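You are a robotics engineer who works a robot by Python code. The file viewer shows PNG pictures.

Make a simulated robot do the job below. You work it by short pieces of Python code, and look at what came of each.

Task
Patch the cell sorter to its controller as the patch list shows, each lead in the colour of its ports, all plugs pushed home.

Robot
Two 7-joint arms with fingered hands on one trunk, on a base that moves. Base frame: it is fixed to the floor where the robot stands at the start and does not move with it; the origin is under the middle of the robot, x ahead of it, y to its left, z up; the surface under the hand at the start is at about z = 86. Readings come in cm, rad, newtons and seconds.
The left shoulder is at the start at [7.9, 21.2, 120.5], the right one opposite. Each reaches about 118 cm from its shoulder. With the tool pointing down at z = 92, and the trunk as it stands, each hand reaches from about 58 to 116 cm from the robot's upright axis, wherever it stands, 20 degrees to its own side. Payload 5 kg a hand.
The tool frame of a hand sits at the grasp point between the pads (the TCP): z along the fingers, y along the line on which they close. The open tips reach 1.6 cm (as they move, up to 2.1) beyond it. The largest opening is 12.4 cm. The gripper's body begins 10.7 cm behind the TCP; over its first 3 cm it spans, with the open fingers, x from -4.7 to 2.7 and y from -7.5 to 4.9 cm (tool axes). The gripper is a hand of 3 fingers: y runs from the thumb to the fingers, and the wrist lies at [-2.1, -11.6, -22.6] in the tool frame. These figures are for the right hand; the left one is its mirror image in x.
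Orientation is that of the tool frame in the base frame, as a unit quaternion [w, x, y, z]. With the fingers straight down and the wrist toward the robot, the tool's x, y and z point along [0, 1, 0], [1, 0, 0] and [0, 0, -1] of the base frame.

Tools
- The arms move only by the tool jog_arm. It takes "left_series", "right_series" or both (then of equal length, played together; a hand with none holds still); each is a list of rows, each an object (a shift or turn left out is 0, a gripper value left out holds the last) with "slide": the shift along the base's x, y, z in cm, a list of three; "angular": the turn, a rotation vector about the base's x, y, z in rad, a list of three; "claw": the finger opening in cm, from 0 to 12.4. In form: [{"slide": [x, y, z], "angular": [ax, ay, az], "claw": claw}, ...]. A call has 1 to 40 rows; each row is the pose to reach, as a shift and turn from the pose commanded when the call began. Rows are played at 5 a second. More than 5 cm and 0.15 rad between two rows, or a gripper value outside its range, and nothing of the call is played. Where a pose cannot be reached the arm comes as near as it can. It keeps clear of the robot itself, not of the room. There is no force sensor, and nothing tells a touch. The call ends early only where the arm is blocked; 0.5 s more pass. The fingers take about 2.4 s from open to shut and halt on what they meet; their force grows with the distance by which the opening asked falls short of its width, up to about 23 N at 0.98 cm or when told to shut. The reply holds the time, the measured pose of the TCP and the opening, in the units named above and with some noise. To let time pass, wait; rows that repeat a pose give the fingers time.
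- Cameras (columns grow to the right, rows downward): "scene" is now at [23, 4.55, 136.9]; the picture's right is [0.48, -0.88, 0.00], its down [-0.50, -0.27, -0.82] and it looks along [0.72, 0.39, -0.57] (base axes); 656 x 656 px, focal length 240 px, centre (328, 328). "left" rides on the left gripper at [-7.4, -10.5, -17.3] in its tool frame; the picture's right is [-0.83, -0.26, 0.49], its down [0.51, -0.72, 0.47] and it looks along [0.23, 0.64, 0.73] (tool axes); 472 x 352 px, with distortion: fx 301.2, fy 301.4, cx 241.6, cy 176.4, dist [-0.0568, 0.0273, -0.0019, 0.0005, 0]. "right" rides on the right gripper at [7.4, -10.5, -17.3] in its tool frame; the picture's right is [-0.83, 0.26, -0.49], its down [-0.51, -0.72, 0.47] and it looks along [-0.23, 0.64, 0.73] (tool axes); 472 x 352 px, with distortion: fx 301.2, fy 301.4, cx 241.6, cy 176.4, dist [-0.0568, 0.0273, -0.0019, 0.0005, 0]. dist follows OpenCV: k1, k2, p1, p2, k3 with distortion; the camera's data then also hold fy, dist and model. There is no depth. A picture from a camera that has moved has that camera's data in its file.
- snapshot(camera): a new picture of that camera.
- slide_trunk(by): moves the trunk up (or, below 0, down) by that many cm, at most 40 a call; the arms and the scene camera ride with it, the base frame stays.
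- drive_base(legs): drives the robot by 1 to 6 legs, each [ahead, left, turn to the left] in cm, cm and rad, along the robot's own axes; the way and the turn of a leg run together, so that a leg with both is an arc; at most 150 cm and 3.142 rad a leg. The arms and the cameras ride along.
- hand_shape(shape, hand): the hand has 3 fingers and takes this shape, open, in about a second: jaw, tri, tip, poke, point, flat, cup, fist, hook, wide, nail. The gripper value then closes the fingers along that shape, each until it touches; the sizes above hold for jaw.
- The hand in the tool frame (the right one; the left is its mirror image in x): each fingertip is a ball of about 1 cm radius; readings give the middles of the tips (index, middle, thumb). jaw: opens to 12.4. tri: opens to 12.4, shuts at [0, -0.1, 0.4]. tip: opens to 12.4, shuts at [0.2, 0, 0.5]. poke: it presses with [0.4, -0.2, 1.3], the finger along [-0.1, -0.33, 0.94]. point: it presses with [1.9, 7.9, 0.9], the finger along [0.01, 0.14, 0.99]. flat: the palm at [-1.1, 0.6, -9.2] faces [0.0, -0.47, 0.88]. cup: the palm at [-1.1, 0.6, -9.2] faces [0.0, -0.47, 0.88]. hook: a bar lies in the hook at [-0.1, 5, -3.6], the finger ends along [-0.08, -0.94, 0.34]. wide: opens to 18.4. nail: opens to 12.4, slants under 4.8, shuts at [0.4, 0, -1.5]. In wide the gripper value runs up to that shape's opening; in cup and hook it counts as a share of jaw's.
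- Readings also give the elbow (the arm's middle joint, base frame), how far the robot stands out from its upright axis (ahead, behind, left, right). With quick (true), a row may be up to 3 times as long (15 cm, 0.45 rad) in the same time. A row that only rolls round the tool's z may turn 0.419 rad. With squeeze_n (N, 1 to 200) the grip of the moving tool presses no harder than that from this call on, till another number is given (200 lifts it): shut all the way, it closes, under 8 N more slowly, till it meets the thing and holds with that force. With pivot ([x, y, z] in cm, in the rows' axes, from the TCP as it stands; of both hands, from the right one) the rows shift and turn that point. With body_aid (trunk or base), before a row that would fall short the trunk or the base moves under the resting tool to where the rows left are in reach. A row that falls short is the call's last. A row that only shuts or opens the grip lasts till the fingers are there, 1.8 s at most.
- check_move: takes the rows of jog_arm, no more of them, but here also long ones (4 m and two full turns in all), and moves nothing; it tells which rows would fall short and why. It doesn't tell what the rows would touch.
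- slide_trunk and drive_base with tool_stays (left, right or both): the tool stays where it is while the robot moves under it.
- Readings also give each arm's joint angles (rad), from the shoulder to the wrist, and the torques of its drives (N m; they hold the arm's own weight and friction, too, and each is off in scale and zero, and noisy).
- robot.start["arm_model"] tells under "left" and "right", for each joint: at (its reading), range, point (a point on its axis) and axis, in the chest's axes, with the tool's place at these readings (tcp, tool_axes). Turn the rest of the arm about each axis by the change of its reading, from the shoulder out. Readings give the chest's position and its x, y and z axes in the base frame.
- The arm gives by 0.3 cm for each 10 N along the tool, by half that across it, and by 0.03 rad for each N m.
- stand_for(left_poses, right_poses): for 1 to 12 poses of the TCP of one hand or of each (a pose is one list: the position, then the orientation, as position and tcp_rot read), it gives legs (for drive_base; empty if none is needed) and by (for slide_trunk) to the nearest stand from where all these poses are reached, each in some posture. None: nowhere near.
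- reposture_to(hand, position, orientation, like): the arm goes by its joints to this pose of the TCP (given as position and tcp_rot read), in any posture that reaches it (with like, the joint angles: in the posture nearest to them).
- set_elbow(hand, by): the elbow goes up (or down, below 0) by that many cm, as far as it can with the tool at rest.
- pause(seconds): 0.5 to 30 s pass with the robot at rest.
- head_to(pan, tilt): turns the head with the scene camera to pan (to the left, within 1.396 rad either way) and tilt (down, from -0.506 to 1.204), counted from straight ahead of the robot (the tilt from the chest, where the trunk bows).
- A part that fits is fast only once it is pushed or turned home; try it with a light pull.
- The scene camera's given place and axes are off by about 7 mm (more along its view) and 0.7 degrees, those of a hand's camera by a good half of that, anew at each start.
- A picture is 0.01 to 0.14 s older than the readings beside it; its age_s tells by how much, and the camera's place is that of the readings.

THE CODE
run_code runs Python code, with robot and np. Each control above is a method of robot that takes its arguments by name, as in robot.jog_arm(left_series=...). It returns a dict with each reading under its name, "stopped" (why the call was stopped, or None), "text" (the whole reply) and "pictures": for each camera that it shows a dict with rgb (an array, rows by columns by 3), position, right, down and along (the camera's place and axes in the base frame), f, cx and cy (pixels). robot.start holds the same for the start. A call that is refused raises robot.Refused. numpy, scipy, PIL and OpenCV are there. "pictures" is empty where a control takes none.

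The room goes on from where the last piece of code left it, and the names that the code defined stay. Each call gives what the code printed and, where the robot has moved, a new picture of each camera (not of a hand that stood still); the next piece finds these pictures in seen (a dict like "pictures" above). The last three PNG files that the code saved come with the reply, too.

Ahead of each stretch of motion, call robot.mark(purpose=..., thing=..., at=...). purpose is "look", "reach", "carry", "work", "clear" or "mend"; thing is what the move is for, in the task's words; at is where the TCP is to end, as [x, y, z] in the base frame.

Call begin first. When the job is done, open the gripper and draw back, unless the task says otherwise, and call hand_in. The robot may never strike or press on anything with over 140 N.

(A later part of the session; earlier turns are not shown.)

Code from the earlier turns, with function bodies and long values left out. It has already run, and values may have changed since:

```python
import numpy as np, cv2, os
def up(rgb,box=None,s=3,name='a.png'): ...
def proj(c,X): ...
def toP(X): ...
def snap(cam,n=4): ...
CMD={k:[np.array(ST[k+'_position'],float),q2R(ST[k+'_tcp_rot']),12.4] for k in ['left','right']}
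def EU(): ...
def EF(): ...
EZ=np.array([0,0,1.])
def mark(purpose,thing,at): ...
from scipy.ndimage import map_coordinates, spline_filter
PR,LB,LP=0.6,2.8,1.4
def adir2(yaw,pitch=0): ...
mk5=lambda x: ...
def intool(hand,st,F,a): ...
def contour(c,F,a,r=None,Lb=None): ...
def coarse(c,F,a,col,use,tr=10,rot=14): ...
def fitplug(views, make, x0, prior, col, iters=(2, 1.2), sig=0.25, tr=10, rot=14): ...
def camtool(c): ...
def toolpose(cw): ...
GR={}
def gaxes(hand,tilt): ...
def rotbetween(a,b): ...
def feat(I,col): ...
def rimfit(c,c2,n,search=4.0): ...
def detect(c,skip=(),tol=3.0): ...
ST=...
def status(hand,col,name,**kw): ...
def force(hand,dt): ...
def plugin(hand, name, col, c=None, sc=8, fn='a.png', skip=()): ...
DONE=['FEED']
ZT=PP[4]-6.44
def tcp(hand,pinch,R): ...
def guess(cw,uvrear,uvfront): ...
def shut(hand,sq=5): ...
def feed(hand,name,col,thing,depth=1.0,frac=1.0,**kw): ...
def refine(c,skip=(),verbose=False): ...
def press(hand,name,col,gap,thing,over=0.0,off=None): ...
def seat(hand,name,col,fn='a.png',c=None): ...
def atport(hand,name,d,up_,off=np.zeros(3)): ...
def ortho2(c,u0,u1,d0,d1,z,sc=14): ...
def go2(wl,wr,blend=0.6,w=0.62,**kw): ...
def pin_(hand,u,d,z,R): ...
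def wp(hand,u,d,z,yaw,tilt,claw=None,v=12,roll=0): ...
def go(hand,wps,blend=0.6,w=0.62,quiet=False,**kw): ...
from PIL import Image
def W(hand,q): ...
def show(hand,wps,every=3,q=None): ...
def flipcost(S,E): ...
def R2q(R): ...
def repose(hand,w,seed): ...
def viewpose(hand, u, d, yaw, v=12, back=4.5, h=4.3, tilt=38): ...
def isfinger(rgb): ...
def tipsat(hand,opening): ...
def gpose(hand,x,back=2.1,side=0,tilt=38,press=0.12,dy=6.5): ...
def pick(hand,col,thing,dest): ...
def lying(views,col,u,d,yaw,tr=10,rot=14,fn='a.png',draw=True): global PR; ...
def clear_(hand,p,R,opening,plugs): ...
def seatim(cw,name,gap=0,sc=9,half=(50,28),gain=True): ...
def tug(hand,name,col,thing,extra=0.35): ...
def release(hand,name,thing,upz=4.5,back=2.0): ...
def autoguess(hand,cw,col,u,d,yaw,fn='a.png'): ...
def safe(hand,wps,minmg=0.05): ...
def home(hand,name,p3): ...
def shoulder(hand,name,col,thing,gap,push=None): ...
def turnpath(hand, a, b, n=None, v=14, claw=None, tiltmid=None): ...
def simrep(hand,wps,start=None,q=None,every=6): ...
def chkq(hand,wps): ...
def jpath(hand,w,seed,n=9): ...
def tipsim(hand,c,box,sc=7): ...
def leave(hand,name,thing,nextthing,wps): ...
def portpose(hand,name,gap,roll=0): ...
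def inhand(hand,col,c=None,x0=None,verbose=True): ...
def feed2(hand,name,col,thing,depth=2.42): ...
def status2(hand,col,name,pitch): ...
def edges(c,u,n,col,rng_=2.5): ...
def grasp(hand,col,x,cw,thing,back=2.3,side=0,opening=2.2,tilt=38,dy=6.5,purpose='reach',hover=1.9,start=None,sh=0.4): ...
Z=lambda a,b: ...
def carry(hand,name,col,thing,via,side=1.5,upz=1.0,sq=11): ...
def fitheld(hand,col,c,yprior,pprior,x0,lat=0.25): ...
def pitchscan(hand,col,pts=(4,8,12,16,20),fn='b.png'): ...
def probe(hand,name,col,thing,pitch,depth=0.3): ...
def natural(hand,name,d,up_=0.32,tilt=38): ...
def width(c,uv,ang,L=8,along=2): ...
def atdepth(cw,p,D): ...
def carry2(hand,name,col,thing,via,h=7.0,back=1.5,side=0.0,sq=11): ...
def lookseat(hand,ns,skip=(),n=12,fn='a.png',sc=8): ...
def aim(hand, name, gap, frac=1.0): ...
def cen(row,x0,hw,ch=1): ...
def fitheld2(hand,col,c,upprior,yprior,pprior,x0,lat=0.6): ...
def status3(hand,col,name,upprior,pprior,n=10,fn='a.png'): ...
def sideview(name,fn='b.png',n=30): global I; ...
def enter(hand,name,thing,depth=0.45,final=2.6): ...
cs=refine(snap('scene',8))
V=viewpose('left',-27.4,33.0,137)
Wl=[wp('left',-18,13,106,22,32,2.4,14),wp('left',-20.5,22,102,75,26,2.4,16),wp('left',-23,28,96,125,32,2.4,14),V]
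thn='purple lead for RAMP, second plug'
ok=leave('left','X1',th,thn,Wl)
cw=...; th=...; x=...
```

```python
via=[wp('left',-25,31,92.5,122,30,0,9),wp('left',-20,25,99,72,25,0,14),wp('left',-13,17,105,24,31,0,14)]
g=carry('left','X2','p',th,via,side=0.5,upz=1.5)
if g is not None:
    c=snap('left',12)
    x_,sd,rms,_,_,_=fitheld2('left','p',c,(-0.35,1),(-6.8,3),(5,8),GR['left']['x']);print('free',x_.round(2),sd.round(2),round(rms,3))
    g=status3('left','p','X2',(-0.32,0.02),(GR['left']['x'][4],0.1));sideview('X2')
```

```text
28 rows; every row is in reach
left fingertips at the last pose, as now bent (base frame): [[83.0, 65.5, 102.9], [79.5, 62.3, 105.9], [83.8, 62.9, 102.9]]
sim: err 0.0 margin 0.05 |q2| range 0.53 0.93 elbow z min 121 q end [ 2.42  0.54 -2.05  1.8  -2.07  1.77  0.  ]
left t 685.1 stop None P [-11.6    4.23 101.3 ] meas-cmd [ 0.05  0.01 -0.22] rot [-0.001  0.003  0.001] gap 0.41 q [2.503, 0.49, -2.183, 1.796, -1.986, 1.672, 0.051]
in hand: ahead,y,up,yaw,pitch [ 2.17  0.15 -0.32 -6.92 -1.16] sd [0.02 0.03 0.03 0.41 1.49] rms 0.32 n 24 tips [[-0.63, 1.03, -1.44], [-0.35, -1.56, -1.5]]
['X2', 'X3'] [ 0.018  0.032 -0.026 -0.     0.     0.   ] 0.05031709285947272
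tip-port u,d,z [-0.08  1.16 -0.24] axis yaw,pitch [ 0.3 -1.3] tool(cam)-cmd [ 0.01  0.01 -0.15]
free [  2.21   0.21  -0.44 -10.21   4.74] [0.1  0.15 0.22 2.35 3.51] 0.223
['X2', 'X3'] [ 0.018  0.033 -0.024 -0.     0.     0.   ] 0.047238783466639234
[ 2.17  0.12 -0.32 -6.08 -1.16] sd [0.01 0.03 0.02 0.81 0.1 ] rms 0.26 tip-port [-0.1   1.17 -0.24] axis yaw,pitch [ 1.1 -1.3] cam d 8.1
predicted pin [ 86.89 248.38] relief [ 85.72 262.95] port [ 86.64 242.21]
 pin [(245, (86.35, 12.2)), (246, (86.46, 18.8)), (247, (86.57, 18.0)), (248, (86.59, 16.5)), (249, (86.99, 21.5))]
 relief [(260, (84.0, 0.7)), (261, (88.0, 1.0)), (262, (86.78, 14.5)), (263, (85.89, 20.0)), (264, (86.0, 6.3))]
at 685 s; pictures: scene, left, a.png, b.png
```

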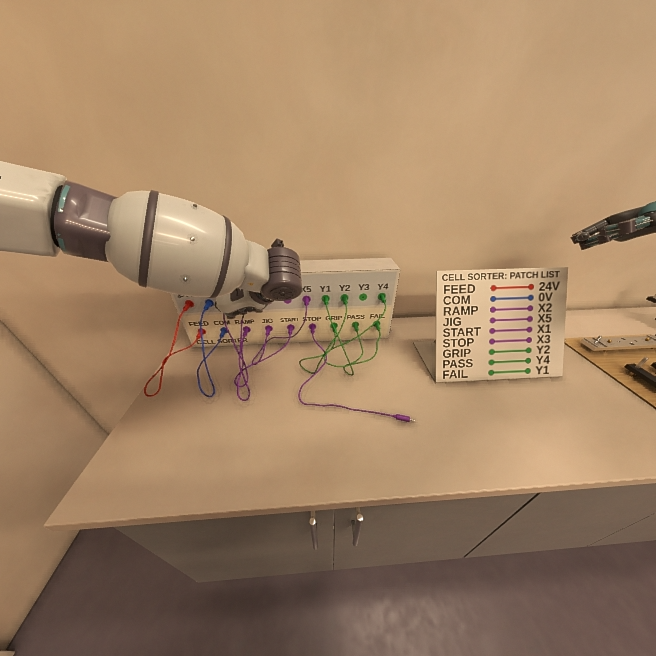

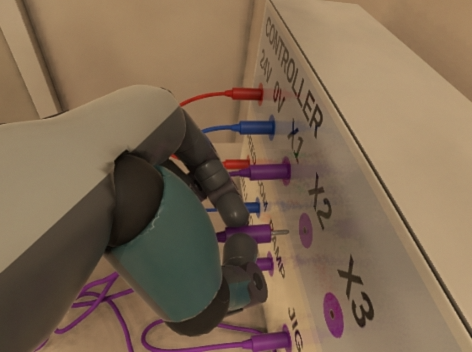

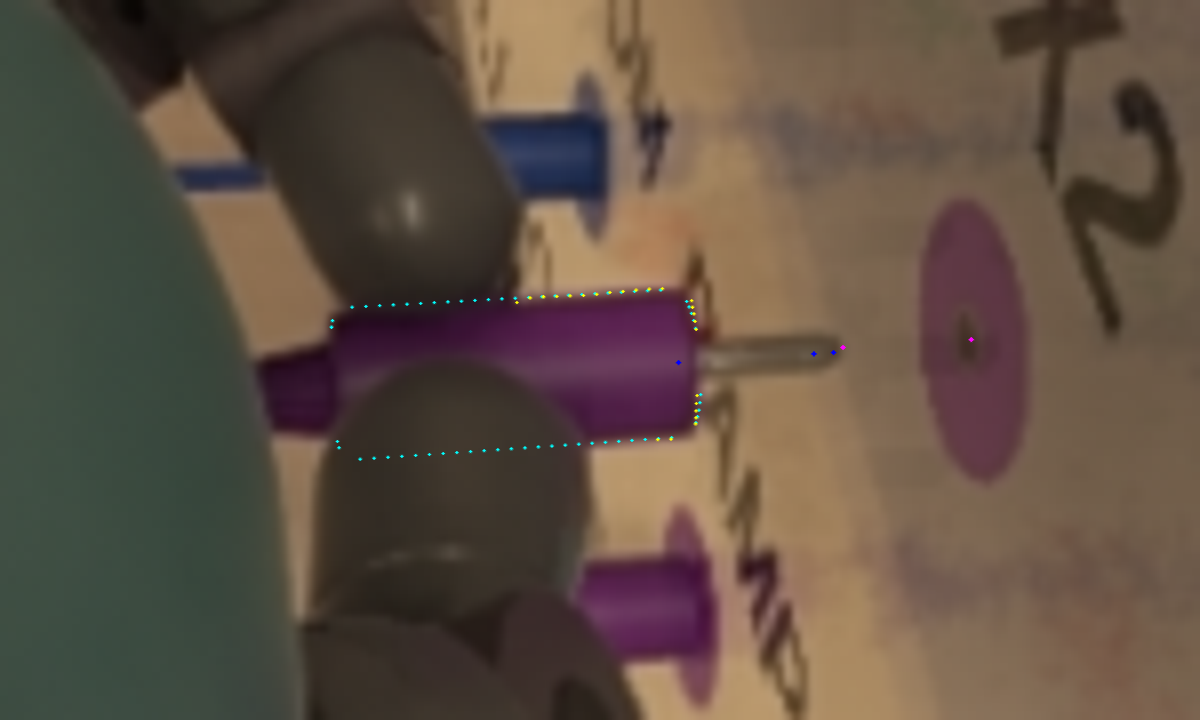

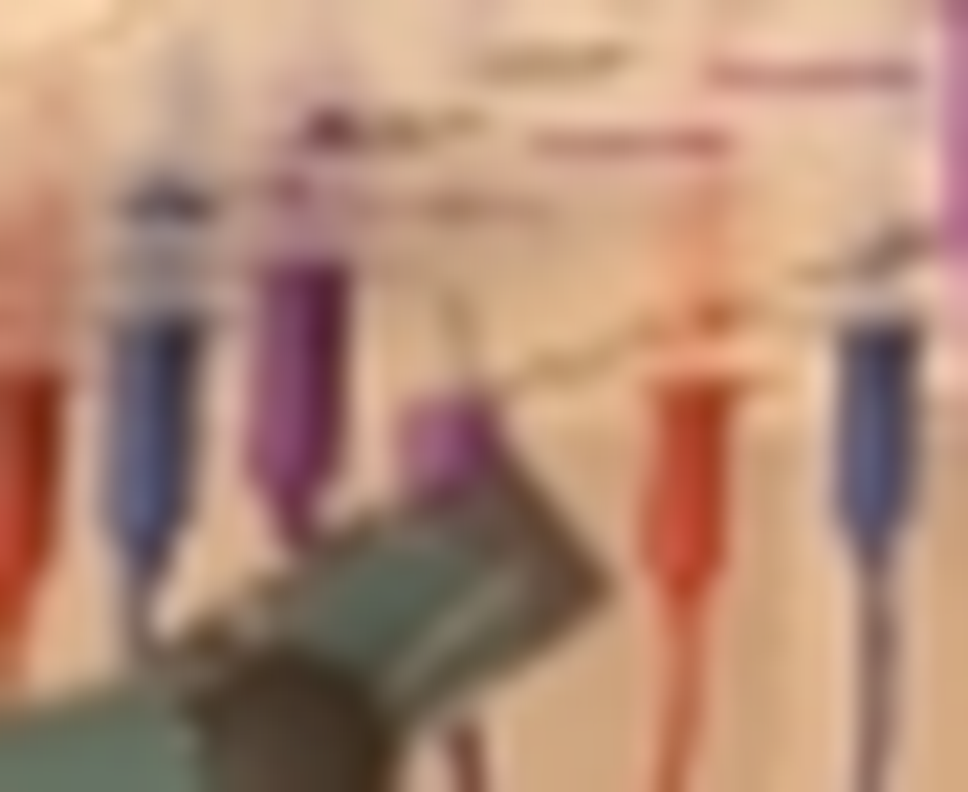

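```python
def refoff():
    m=[np.mean([cen(r,66.5,4)[0] for r in (250,251,252)])-66.63,np.mean([cen(r,97,4)[0] for r in (253,254,255)])-96.9,np.mean([cen(r,105.5,4)[0] for r in (252,253,254)])-105.43]
    return np.round(m,2)
ro=refoff();print(ro)
if abs(ro.mean())<0.15:
    g=status3('left','p','X2',(-0.32,0.02),(-0.3,0.1))
    enter('left','X2',th,0.5)
    g=status3('left','p','X2',(-0.32,0.03),(-0.3,0.5));sideview('X2')
```

```text
[-0.12 -0.03 -0.05]
['X2', 'X3'] [ 0.017  0.032 -0.026 -0.     0.     0.   ] 0.050789952056447873
[ 2.16  0.12 -0.32 -6.7  -0.3 ] sd [0.01 0.03 0.02 0.79 0.1 ] rms 0.248 tip-port [-0.07  1.17 -0.18] axis yaw,pitch [ 0.5 -0.4] cam d 8.1
left t 686.9 stop None P [-11.61   2.79 101.75] meas-cmd [-0.01  0.24  0.06] rot [-0.     0.002  0.001] gap 0.4 q [2.498, 0.482, -2.18, 1.754, -1.995, 1.655, 0.017]
force [-0.2  3.6  1.3]
['X2', 'X3'] [ 0.026  0.063  0.026 -0.     0.     0.   ] 0.09559548525771788
[ 1.87  0.02 -0.32 -4.44 -0.23] sd [0.01 0.02 0.03 0.43 0.5 ] rms 0.085 tip-port [-0.01  0.08  0.22] axis yaw,pitch [ 2.2 -0.3] cam d 6.7
predicted pin [ 86.69 244.03] relief [ 85.85 258.46] port [ 87.59 241.63]
 pin [(241, (86.45, 13.5)), (242, (86.05, 17.5)), (243, (86.13, 19.8)), (244, (86.09, 14.8)), (245, (86.73, 23.8))]
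code238:5: RuntimeWarning: invalid value encountered in scalar divide
  return round(float((w*xs).sum()/w.sum()),2),round(float(w.max()),1)
 relief [(255, (nan, 0.0)), (256, (86.9, 9.0)), (257, (86.14, 29.0)), (258, (85.19, 16.0)), (259, (86.43, 15.0))]
at 687 s; pictures: scene, left, a.png, b.png
```

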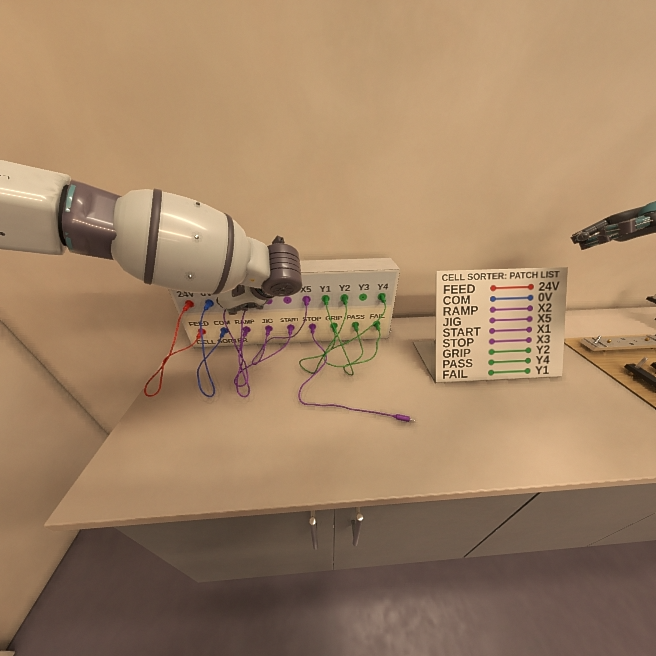

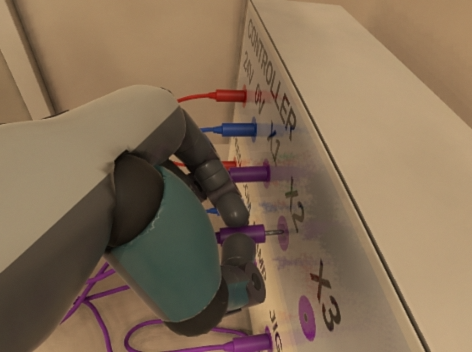

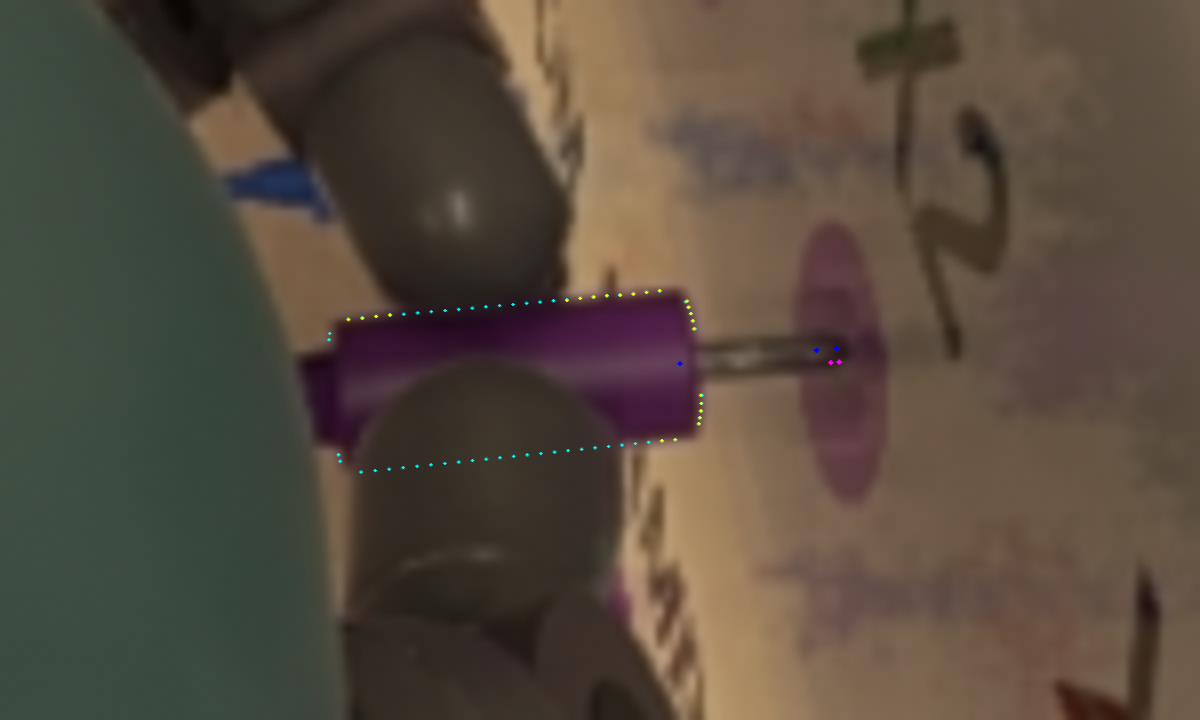

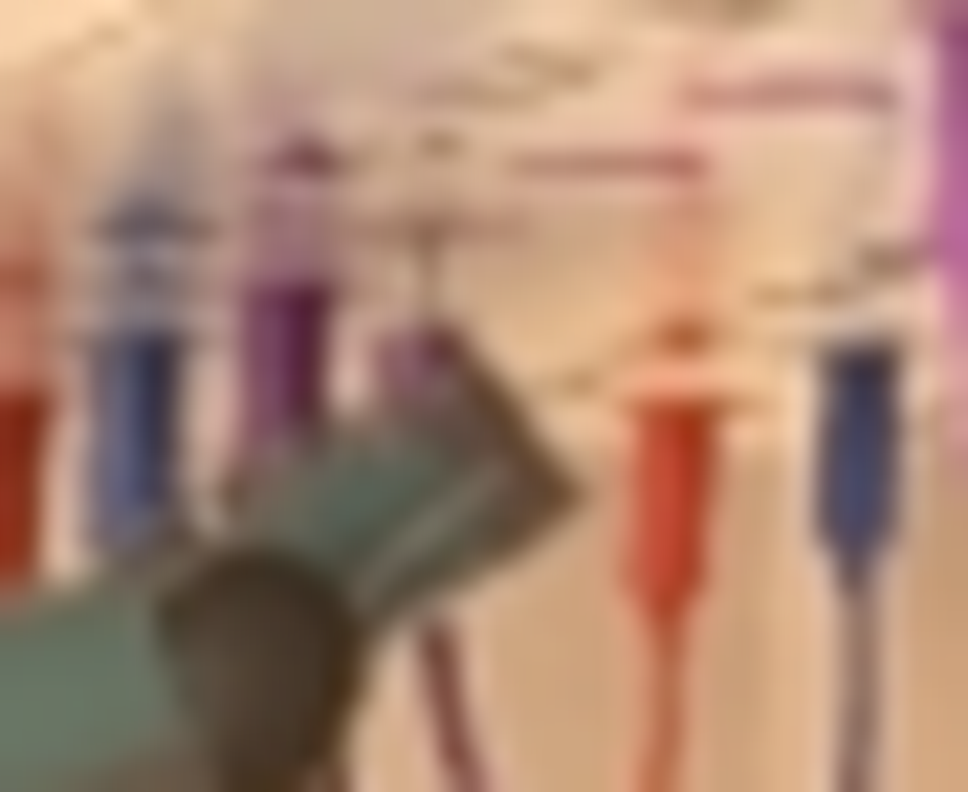

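```python
g=GR['left'];e=g['err'];p=CMD['left'][0].copy()
p1=p-EF()*0.6-EZ*0.2
mark('mend',th+', line its pin up with X2',p1)
go('left',[(p-EF()*0.55,None,0,3),(p1,None,0,1.5)],blend=0.15)
c=snap('left',12)
x_,sd,rms,_,_,_=fitheld2('left','p',c,(-0.35,1),(-6.8,10),(3,8),GR['left']['x']);print('free',x_.round(2),sd.round(2),round(rms,3))
for pt in (0,2,4,6):
    x_,sd,rms,(F,a),ct,data=fitheld2('left','p',c,(-0.32,0.02),(-3,10),(pt,0.1),GR['left']['x']);print(x_.round(2),round(rms,3),proj(ct,F+a*LP)[0].round(2))
g=status3('left','p','X2',(-0.32,0.02),(1.5,0.1));sideview('X2');print(refoff())
up(np.clip((c['rgb']/150.)**0.7*235,0,255).astype(np.uint8),(255,212,305,252),22,'c.png')
```

```text
left t 688.0 stop None P [-11.66   3.26 101.39] meas-cmd [-0.06  0.11 -0.1 ] rot [-0.     0.002  0.001] gap 0.4 q [2.496, 0.485, -2.18, 1.768, -1.997, 1.66, 0.028]
free [ 1.85 -0.03 -0.32 -2.23  7.64] [0.09 0.13 0.22 2.15 3.44] 0.129
[ 1.85 -0.03 -0.32  2.36  0.01] 0.158 [281.59 226.66]
[ 1.85 -0.03 -0.32  1.18  2.  ] 0.134 [282.2  226.56]
[ 1.84 -0.03 -0.32 -0.01  4.  ] 0.116 [282.8  226.46]
[ 1.84 -0.03 -0.32 -1.22  6.  ] 0.131 [283.38 226.4 ]
['X2', 'X3'] [ 0.039  0.088 -0.048 -0.001  0.    -0.   ] 0.07237736923747207
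[ 1.85 -0.03 -0.32  1.47  1.51] sd [0.01 0.01 0.02 0.32 0.1 ] rms 0.138 tip-port [-0.34  0.45  0.05] axis yaw,pitch [8.1 1.3] cam d 7.1
predicted pin [ 85.62 246.16] relief [ 85.78 260.35] port [ 86.3  242.37]
 pin [(243, (85.42, 7.0)), (244, (85.8, 6.0)), (245, (86.08, 16.5)), (246, (86.2, 24.5)), (247, (86.43, 40.5))]
 relief [(257, (nan, 0.0)), (258, (87.0, 12.0)), (259, (86.66, 23.3)), (260, (87.89, 24.0)), (261, (88.0, 26.5))]
[-0.11  0.14 -0.09]
at 688 s; pictures: scene, left, a.png, b.png, c.png
```

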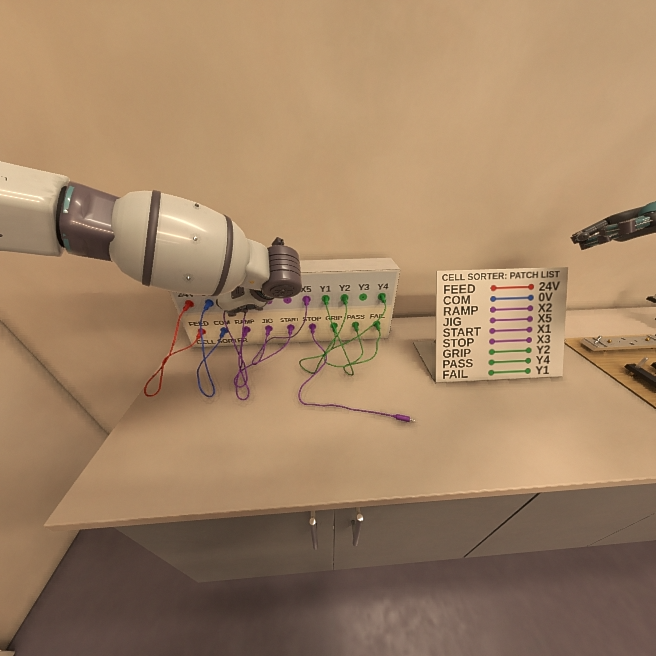

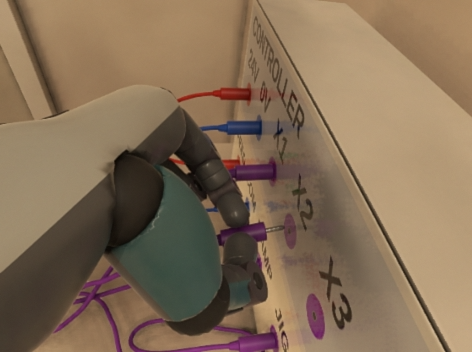

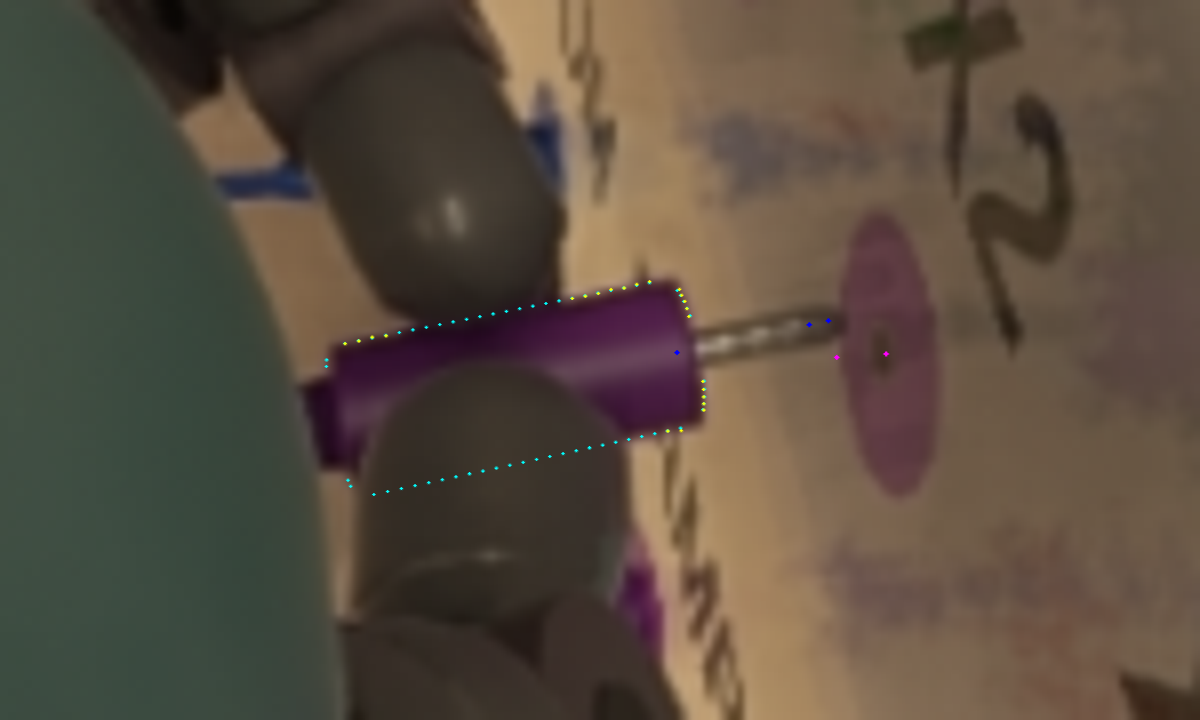

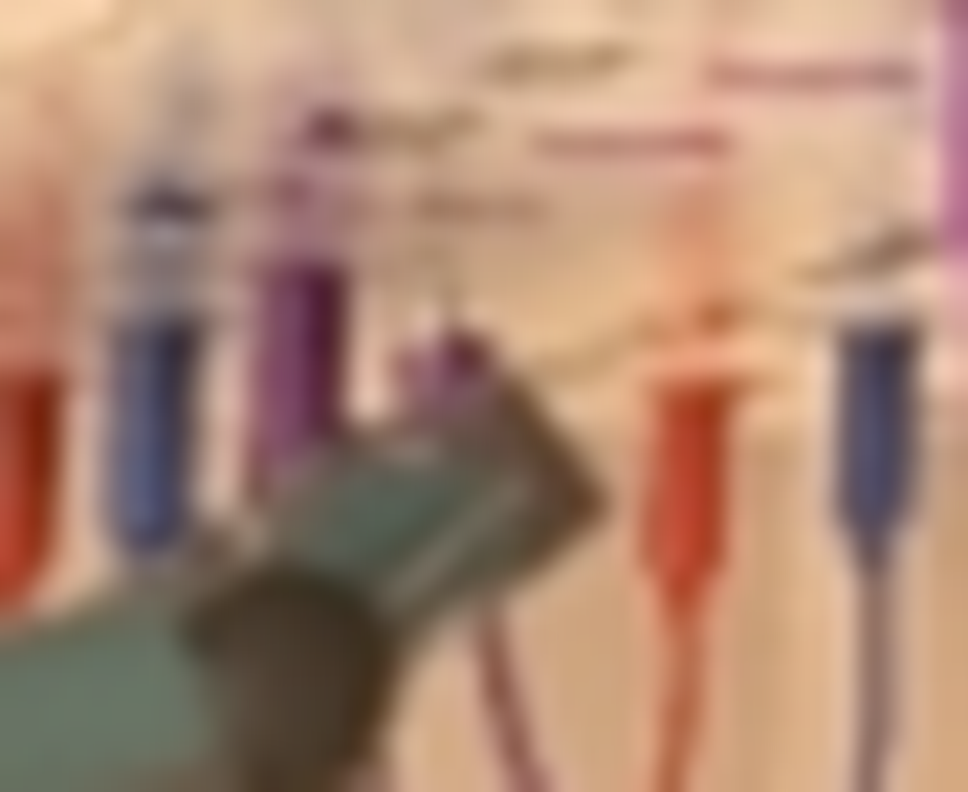

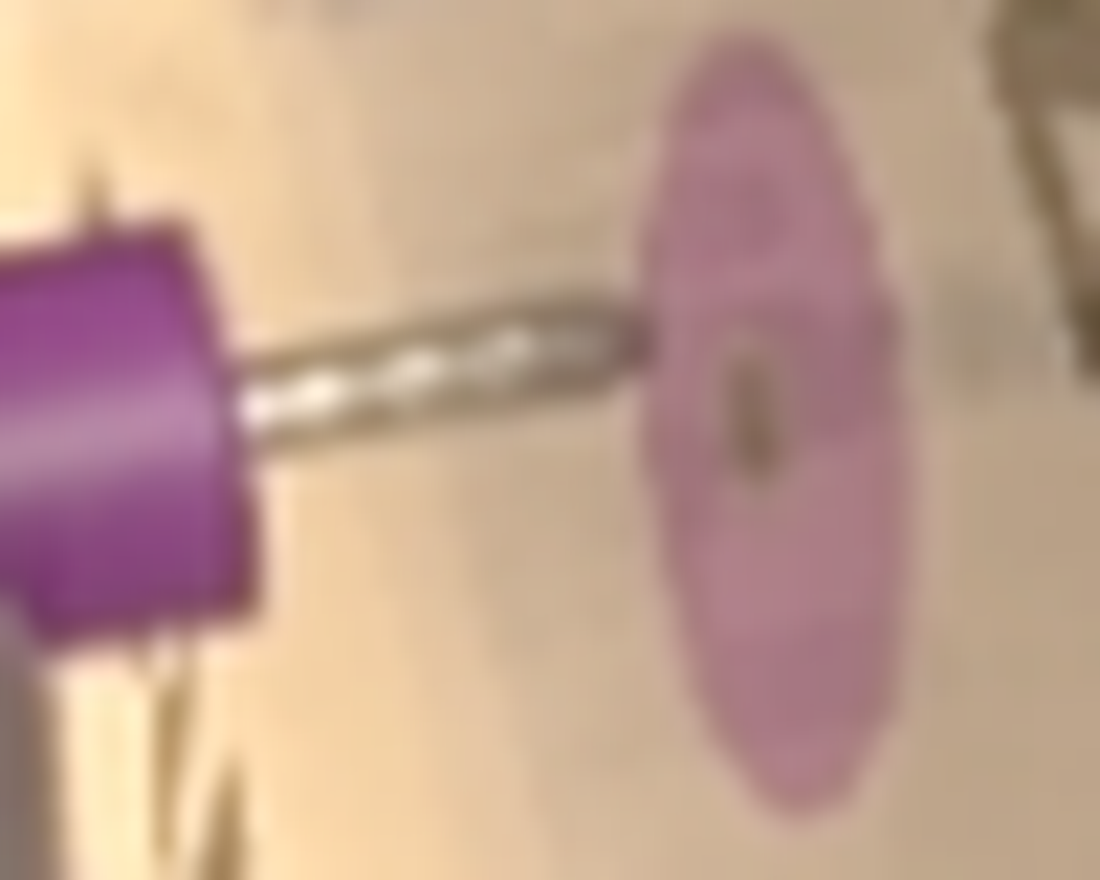

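```python
c=snap('left',40);ct=camtool(c)
G_=c['rgb'].astype(float)
def prof(p0,dirn,s,ch,wid=1.0):
    n=np.array([-dirn[1],dirn[0]]);return np.mean([map_coordinates(ch,[(p0+s[:,None]*dirn+k*n)[:,1],(p0+s[:,None]*dirn+k*n)[:,0]],order=3) for k in (-wid,0,wid)],0)
for upv in (-0.32,-0.5,-0.7):
  for pt in (2,6,10,14):
    x_,sd,rms,(F,a),ct,data=fitheld2('left','p',c,(upv,0.01),(-3,10),(pt,0.1),GR['left']['x'])
    u_,n_=contour(ct,F,a)
    print(upv,pt,x_.round(2),'rms',round(rms,3),data[0][1].sum(),'tip',proj(ct,F+a*LP)[0].round(2),'rear',u_[58:60].mean(0).round(2),u_[60:62].mean(0).round(2))
o=(205,212);up(np.clip((c['rgb']/130.)**0.6*235,0,255).astype(np.uint8),(o[0],o[1],o[0]+90,o[1]+42),14,'a.png')
print(G_[232:238,216:226,0].round(0));print(G_[232:238,216:226,1].round(0));print(G_[225:230,279:289,1].round(0))
```

```text
-0.32 2 [ 1.85 -0.03 -0.32  1.18  2.  ] rms 0.133 23 tip [282.2  226.56] rear [219.32 231.89] [222.17 246.89]
-0.32 6 [ 1.84 -0.03 -0.32 -1.22  6.  ] rms 0.129 24 tip [283.38 226.4 ] rear [219.58 231.85] [222.4  246.78]
-0.32 10 [ 1.85 -0.03 -0.32 -3.69 10.  ] rms 0.128 24 tip [284.48 226.28] rear [220.04 231.48] [222.92 246.89]
-0.32 14 [ 1.88 -0.03 -0.32 -6.29 14.  ] rms 0.125 25 tip [285.49 226.2 ] rear [220.01 231.45] [222.83 246.81]
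-0.5 2 [ 1.92  0.08 -0.5   1.02  2.01] rms 0.166 25 tip [282.07 226.62] rear [219.82 231.74] [222.61 246.58]
-0.5 6 [ 1.91  0.08 -0.5  -1.3   6.  ] rms 0.141 24 tip [283.22 226.42] rear [220.06 231.73] [222.83 246.51]
-0.5 10 [ 1.92  0.08 -0.5  -3.85 10.  ] rms 0.133 25 tip [284.32 226.33] rear [220.51 231.32] [223.32 246.58]
-0.5 14 [ 1.94  0.08 -0.5  -6.39 14.  ] rms 0.124 24 tip [285.31 226.22] rear [220.46 231.32] [223.24 246.53]
-0.7 2 [ 2.    0.2  -0.7   1.02  2.01] rms 0.198 24 tip [281.87 226.58] rear [220.35 231.64] [223.11 246.3 ]
-0.7 6 [ 1.99  0.2  -0.7  -1.45  6.  ] rms 0.176 25 tip [283.04 226.44] rear [220.58 231.55] [223.29 246.17]
-0.7 10 [ 2.    0.2  -0.7  -3.87 10.  ] rms 0.154 24 tip [284.11 226.31] rear [221.01 231.24] [223.8  246.32]
-0.7 14 [ 2.02  0.2  -0.7  -6.46 14.  ] rms 0.143 23 tip [285.1  226.23] rear [220.96 231.23] [223.69 246.26]
[[122. 126. 127. 118.  81.  54.  51.  52.  51.  51.]
 [120. 127. 124. 109.  78.  56.  53.  53.  53.  53.]
 [102.  96.  75.  60.  57.  56.  58.  57.  56.  56.]
 [ 66.  48.  39.  38.  47.  58.  63.  62.  62.  63.]
 [ 71.  42.  35.  38.  44.  61.  70.  70.  71.  73.]
 [ 80.  48.  37.  39.  43.  64.  79.  80.  80.  83.]]
[[100. 100. 100.  90.  51.  21.  17.  18.  17.  18.]
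 [100. 102.  98.  82.  47.  22.  18.  17.  18.  18.]
 [ 86.  74.  51.  33.  26.  22.  21.  20.  21.  21.]
 [ 53.  29.  15.  11.  16.  24.  27.  27.  28.  29.]
 [ 61.  25.  11.  10.  13.  27.  35.  36.  38.  41.]
 [ 72.  32.  15.  12.  13.  31.  45.  47.  49.  54.]]
[[76. 72. 68. 69. 70. 61. 63. 62. 61. 60.]
 [60. 59. 57. 55. 50. 50. 61. 59. 58. 57.]
 [78. 71. 66. 58. 45. 44. 61. 60. 60. 64.]
 [71. 62. 60. 54. 47. 49. 61. 60. 62. 58.]
 [59. 56. 56. 59. 73. 64. 62. 61. 61. 53.]]
at 688 s; pictures: a.png
```

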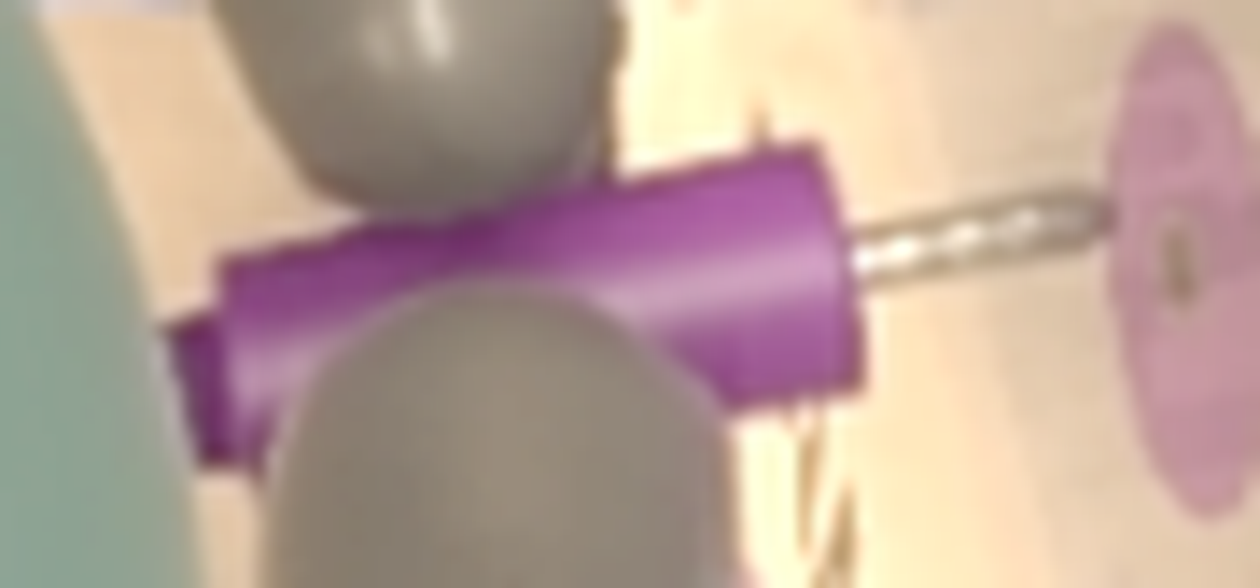

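```python
g=status3('left','p','X2',(-0.32,0.02),(8.7,0.1))
s=g['pw']-g['cmd'][0];print('tool-cmd',np.round([s@EU(),-s@EF(),s[2]],2))
p1,R1=aim('left','X2',0.55);p2,_=aim('left','X2',0.28)
mark('mend',th+', line its pin up with X2',p2)
go('left',[(p1+0.5*s,R1,0,2),(p2+0.5*s,None,0,1.0)],blend=0.15,w=0.25)
def tipcheck(hand,pts,upv=-0.32,n=24,o=(205,212)):
    c=snap(hand,n)
    for pt in pts:
        x_,sd,rms,(F,a),ct,data=fitheld2(hand,'p',c,(upv,0.01),(-3,10),(pt,0.1),GR[hand]['x']);u_,n_=contour(ct,F,a)
        print(x_.round(2),'rms',round(rms,3),'tip',proj(ct,F+a*LP)[0].round(2),'rear',u_[58:60].mean(0).round(2))
    t=proj(ct,F+a*LP)[0].round().astype(int);r=u_[58:60].mean(0).round().astype(int)
    print('tip cols from',t[0]-5);print(c['rgb'][t[1]-2:t[1]+3,t[0]-5:t[0]+5,1].round());print('rear cols from',r[0]-3);print(c['rgb'][r[1]:r[1]+2,r[0]-3:r[0]+4,1].round())
    up(np.clip((c['rgb']/130.)**0.6*235,0,255).astype(np.uint8),(o[0],o[1],o[0]+95,o[1]+42),13,'c.png')
tipcheck('left',(6,9,12))
g=status3('left','p','X2',(-0.32,0.02),(8.7,0.1));sideview('X2');print(refoff())
```

```text
['X2', 'X3'] [ 0.04   0.089 -0.046 -0.001  0.    -0.   ] 0.07138193369252122
[ 1.85 -0.03 -0.32 -2.88  8.7 ] sd [0.01 0.01 0.02 0.31 0.1 ] rms 0.129 tip-port [-0.1   0.45  0.45] axis yaw,pitch [3.7 8.5] cam d 7.1
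tool-cmd [ 0.01 -0.01 -0.04]
left t 689.3 stop None P [-11.61   3.05 101.21] meas-cmd [ 0.08 -0.03 -0.04] rot [-0.003 -0.003  0.004] gap 0.42 q [2.503, 0.503, -2.175, 1.759, -1.972, 1.625, -0.086]
[ 1.84 -0.03 -0.32 -0.91  6.  ] rms 0.109 tip [283.29 226.16] rear [219.55 231.9 ]
[ 1.85 -0.03 -0.32 -2.71  9.  ] rms 0.092 tip [284.11 226.02] rear [219.92 231.83]
[ 1.86 -0.02 -0.32 -4.52 12.  ] rms 0.108 tip [284.87 225.88] rear [219.95 231.55]
tip cols from 280
[[85 80 75 61 61 69 68 65 67 64]
 [58 50 47 44 56 71 72 65 65 63]
 [60 58 45 32 41 67 69 59 58 62]
 [63 55 43 30 39 65 66 60 57 62]
 [53 43 38 46 57 66 65 63 63 62]]
rear cols from 217
[[103 102  89  44  17  15  16]
 [105 103  87  45  18  15  15]]
['X2', 'X3'] [ 0.072  0.099 -0.064 -0.     0.001  0.   ] 0.1011465450843616
[ 1.85 -0.03 -0.32 -2.52  8.7 ] sd [0.01 0.01 0.02 0.31 0.1 ] rms 0.093 tip-port [ 0.02  0.28 -0.04] axis yaw,pitch [0.6 4.2] cam d 6.3
predicted pin [ 86.49 245.47] relief [ 86.68 259.97] port [ 86.36 242.35]
 pin [(242, (86.17, 12.8)), (243, (86.45, 8.8)), (244, (87.0, 3.5)), (245, (nan, 0.0)), (246, (nan, 0.0))]
 relief [(257, (nan, 0.0)), (258, (87.3, 18.5)), (259, (87.0, 22.0)), (260, (88.14, 25.3)), (261, (88.2, 33.3))]
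[-0.1   0.3  -0.05]
at 689 s; pictures: scene, left, c.png, a.png, b.png
```

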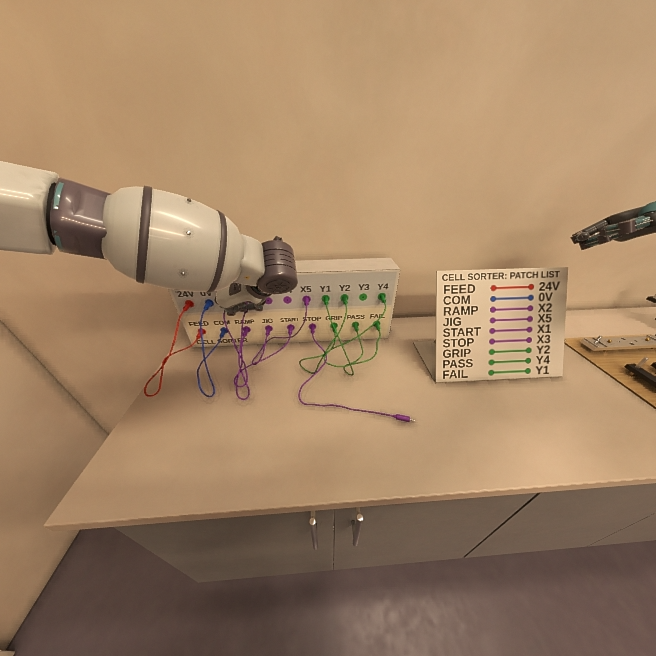

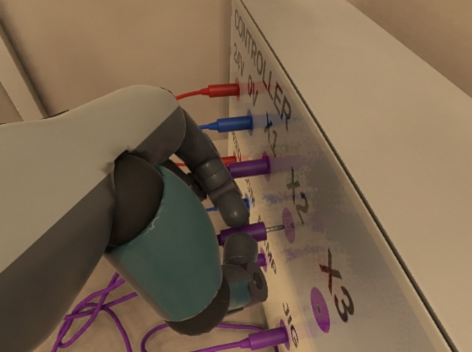

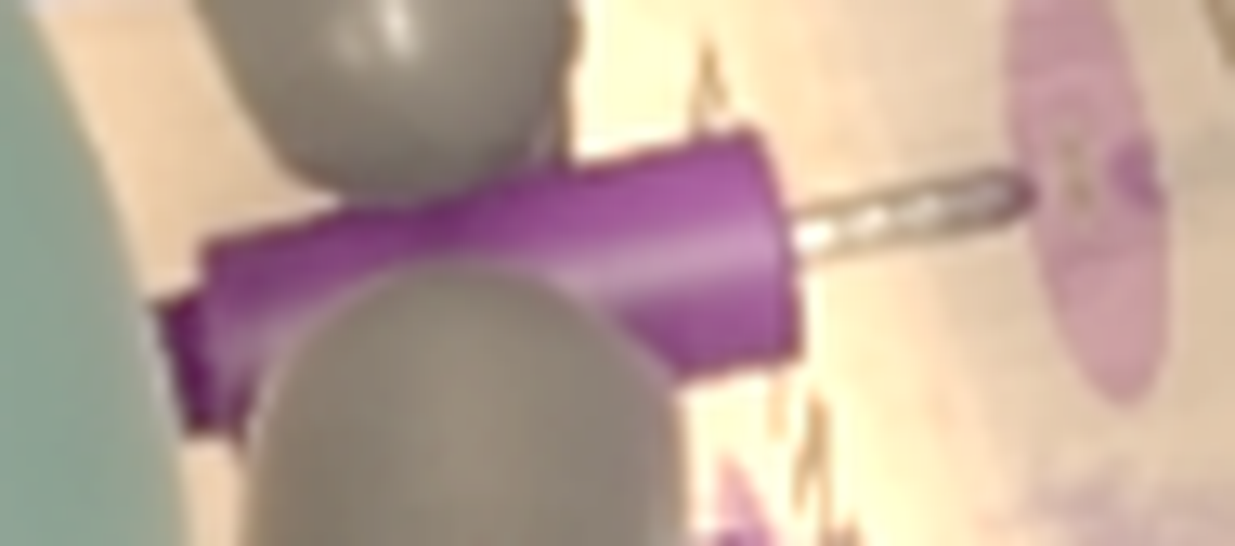

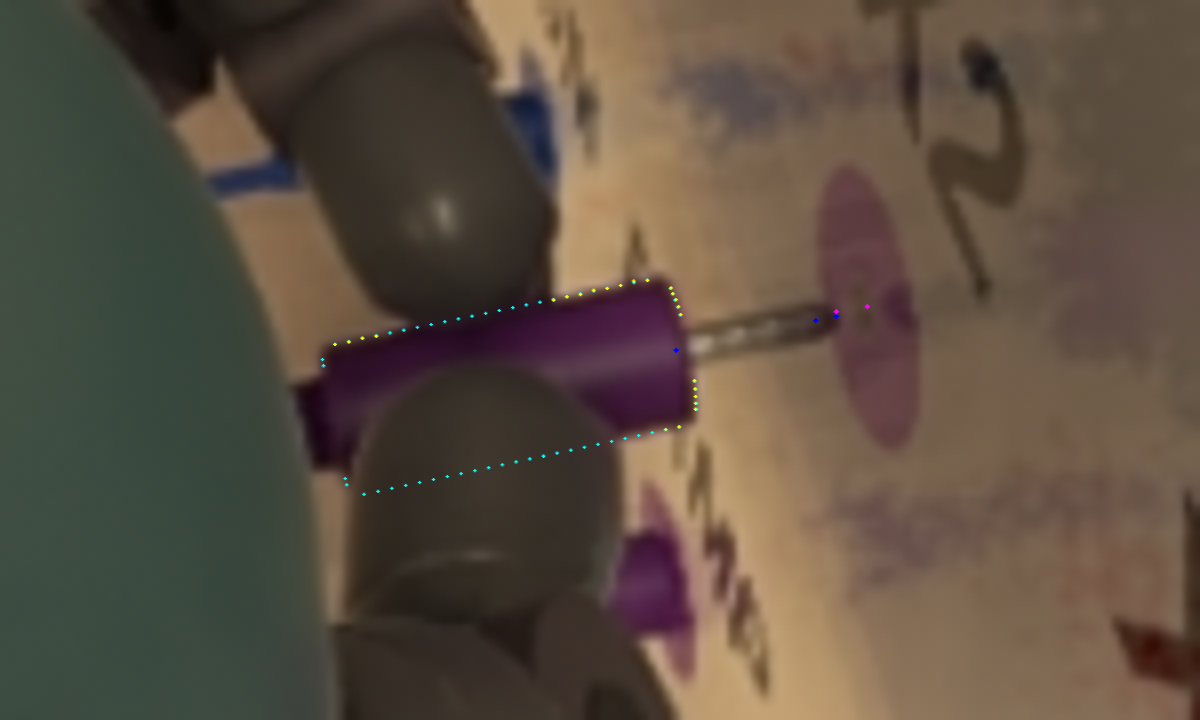

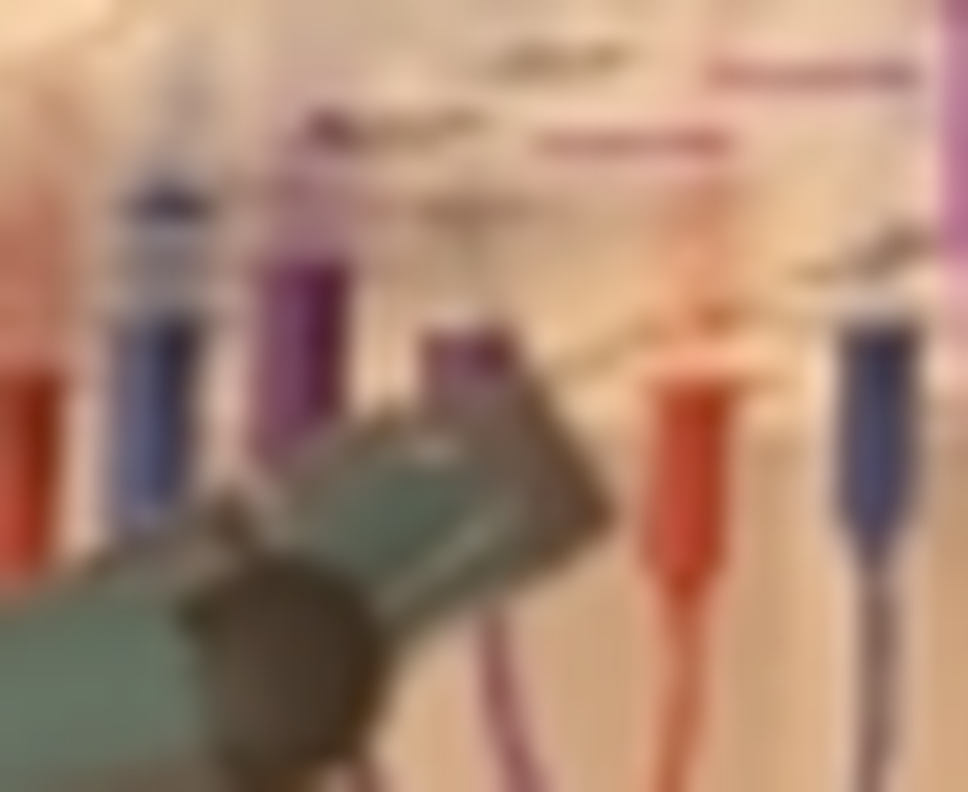

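```python
def enter2(hand,name,thing,depth=0.45,final=2.6):
    g=GR[hand];g['tq']=np.array(ST[hand+'_joint torques']);gap=g['err'][1]
    g['plan']=[aim(hand,name,-k)[0] for k in (0.6,1.0,final)]
    p2=CMD[hand][0]+EF()*(gap+depth)-0.5*(EU()*g['err'][0]+EZ*g['err'][2])
    mark('work',thing+', push the plug home in '+name,p2)
    go(hand,[(p2,None,0,1.0)],blend=0.2)
    print('force',force(hand,np.array(ST[hand+'_joint torques'])-g['tq']))
enter2('left','X2',th)
g=status3('left','p','X2',(-0.32,0.02),(8.7,0.5))
```

```text
left t 690.9 stop None P [-11.72   2.5  101.26] meas-cmd [-0.03  0.14 -0.01] rot [-0.001 -0.003  0.005] gap 0.43 q [2.498, 0.497, -2.173, 1.742, -1.974, 1.618, -0.096]
force [-0.9  4.5 -0.8]
['X3'] [ 0.083  0.056 -0.043 -0.     0.    -0.   ] 0.025891962917228284
[ 1.77 -0.03 -0.32 -2.65  8.78] sd [0.01 0.01 0.02 0.42 0.5 ] rms 0.117 tip-port [-0.02 -0.24 -0.01] axis yaw,pitch [0.4 4.4] cam d 5.7
at 691 s; pictures: scene, left, a.png
```

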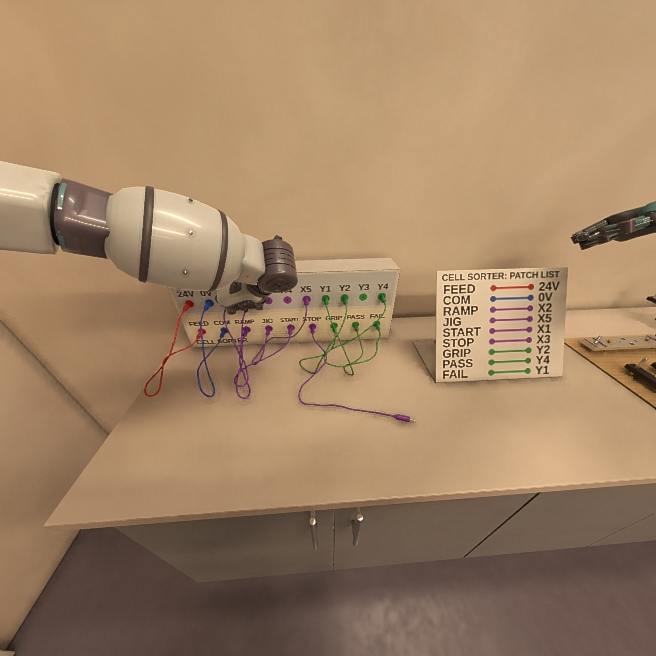

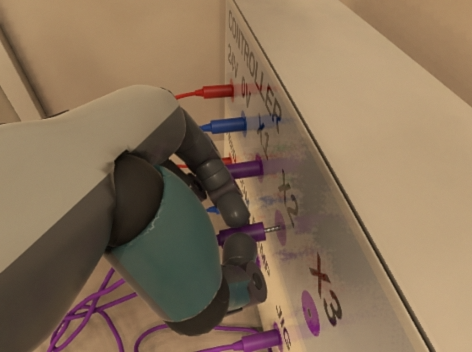

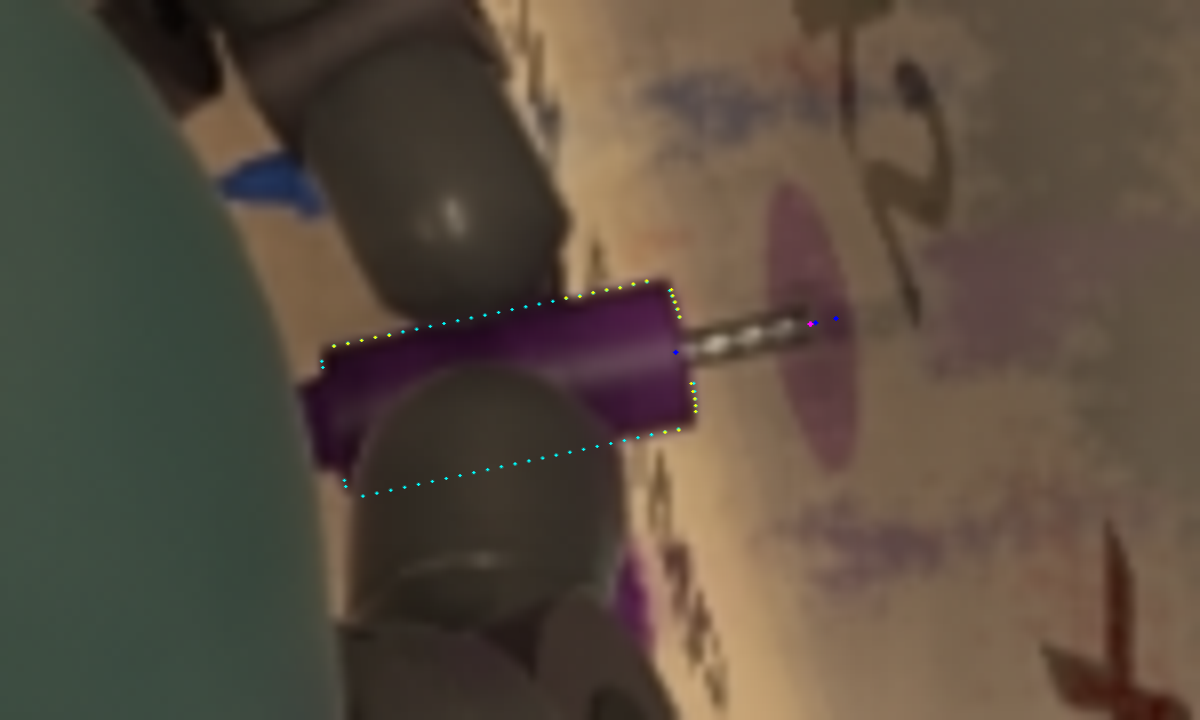

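```python
pl=GR['left']['plan']
mark('work',th+', push the plug home in X2',pl[2])
go('left',[(pl[0],None,0,1.2),(pl[1],None,0,1.5)],blend=0.2)
print('force',force('left',np.array(ST['left_joint torques'])-GR['left']['tq']))
g=status3('left','p','X2',(-0.32,0.1),(4.7,1),fn='b.png')
if g['err'][1]<-0.5 and g['x'][0]>1.55:
    go('left',[(None,None,0,1,0.3),(pl[2]-EF()*0.25,None,0,1.5)],blend=0.2,squeeze_n=200)
    print('force',force('left',np.array(ST['left_joint torques'])-GR['left']['tq']),ST['left_fingertips'])
    cw=lookseat('left',['0V','X2','JIG'],('X2',),fn='a.png');print(toP(cw['position']))
```

```text
left t 692.3 stop None P [-11.67   1.93 101.46] meas-cmd [ 0.06  0.12 -0.07] rot [-0.    -0.002  0.003] gap 0.4 q [2.498, 0.494, -2.169, 1.726, -1.972, 1.616, -0.108]
force [-0.9  4.7 -0.1]
['X3'] [ 0.136 -0.057  0.005  0.     0.001 -0.   ] 0.03649622565359323
[ 1.73  0.06 -0.33 -2.88  4.74] sd [0.04 0.06 0.09 0.67 0.98] rms 0.101 tip-port [ 0.   -0.63  0.03] axis yaw,pitch [0.1 0.3] cam d 5.2
left t 694.1 stop None P [-11.53   1.2  101.59] meas-cmd [0.2  0.74 0.06] rot [ 0.    -0.003  0.003] gap 0.4 q [2.505, 0.478, -2.183, 1.695, -1.96, 1.597, -0.124]
force [-2.7 18.5 -1.3] [[-0.54, 0.96, -1.37], [1.24, -0.31, -7.03], [-0.15, -1.55, -1.69]]
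['X3'] [ 0.078  0.004 -0.012 -0.     0.    -0.   ] 0.02462370763794297
[ -1.139   4.356 120.1  ]
at 694 s; pictures: scene, left, b.png, a.png
```

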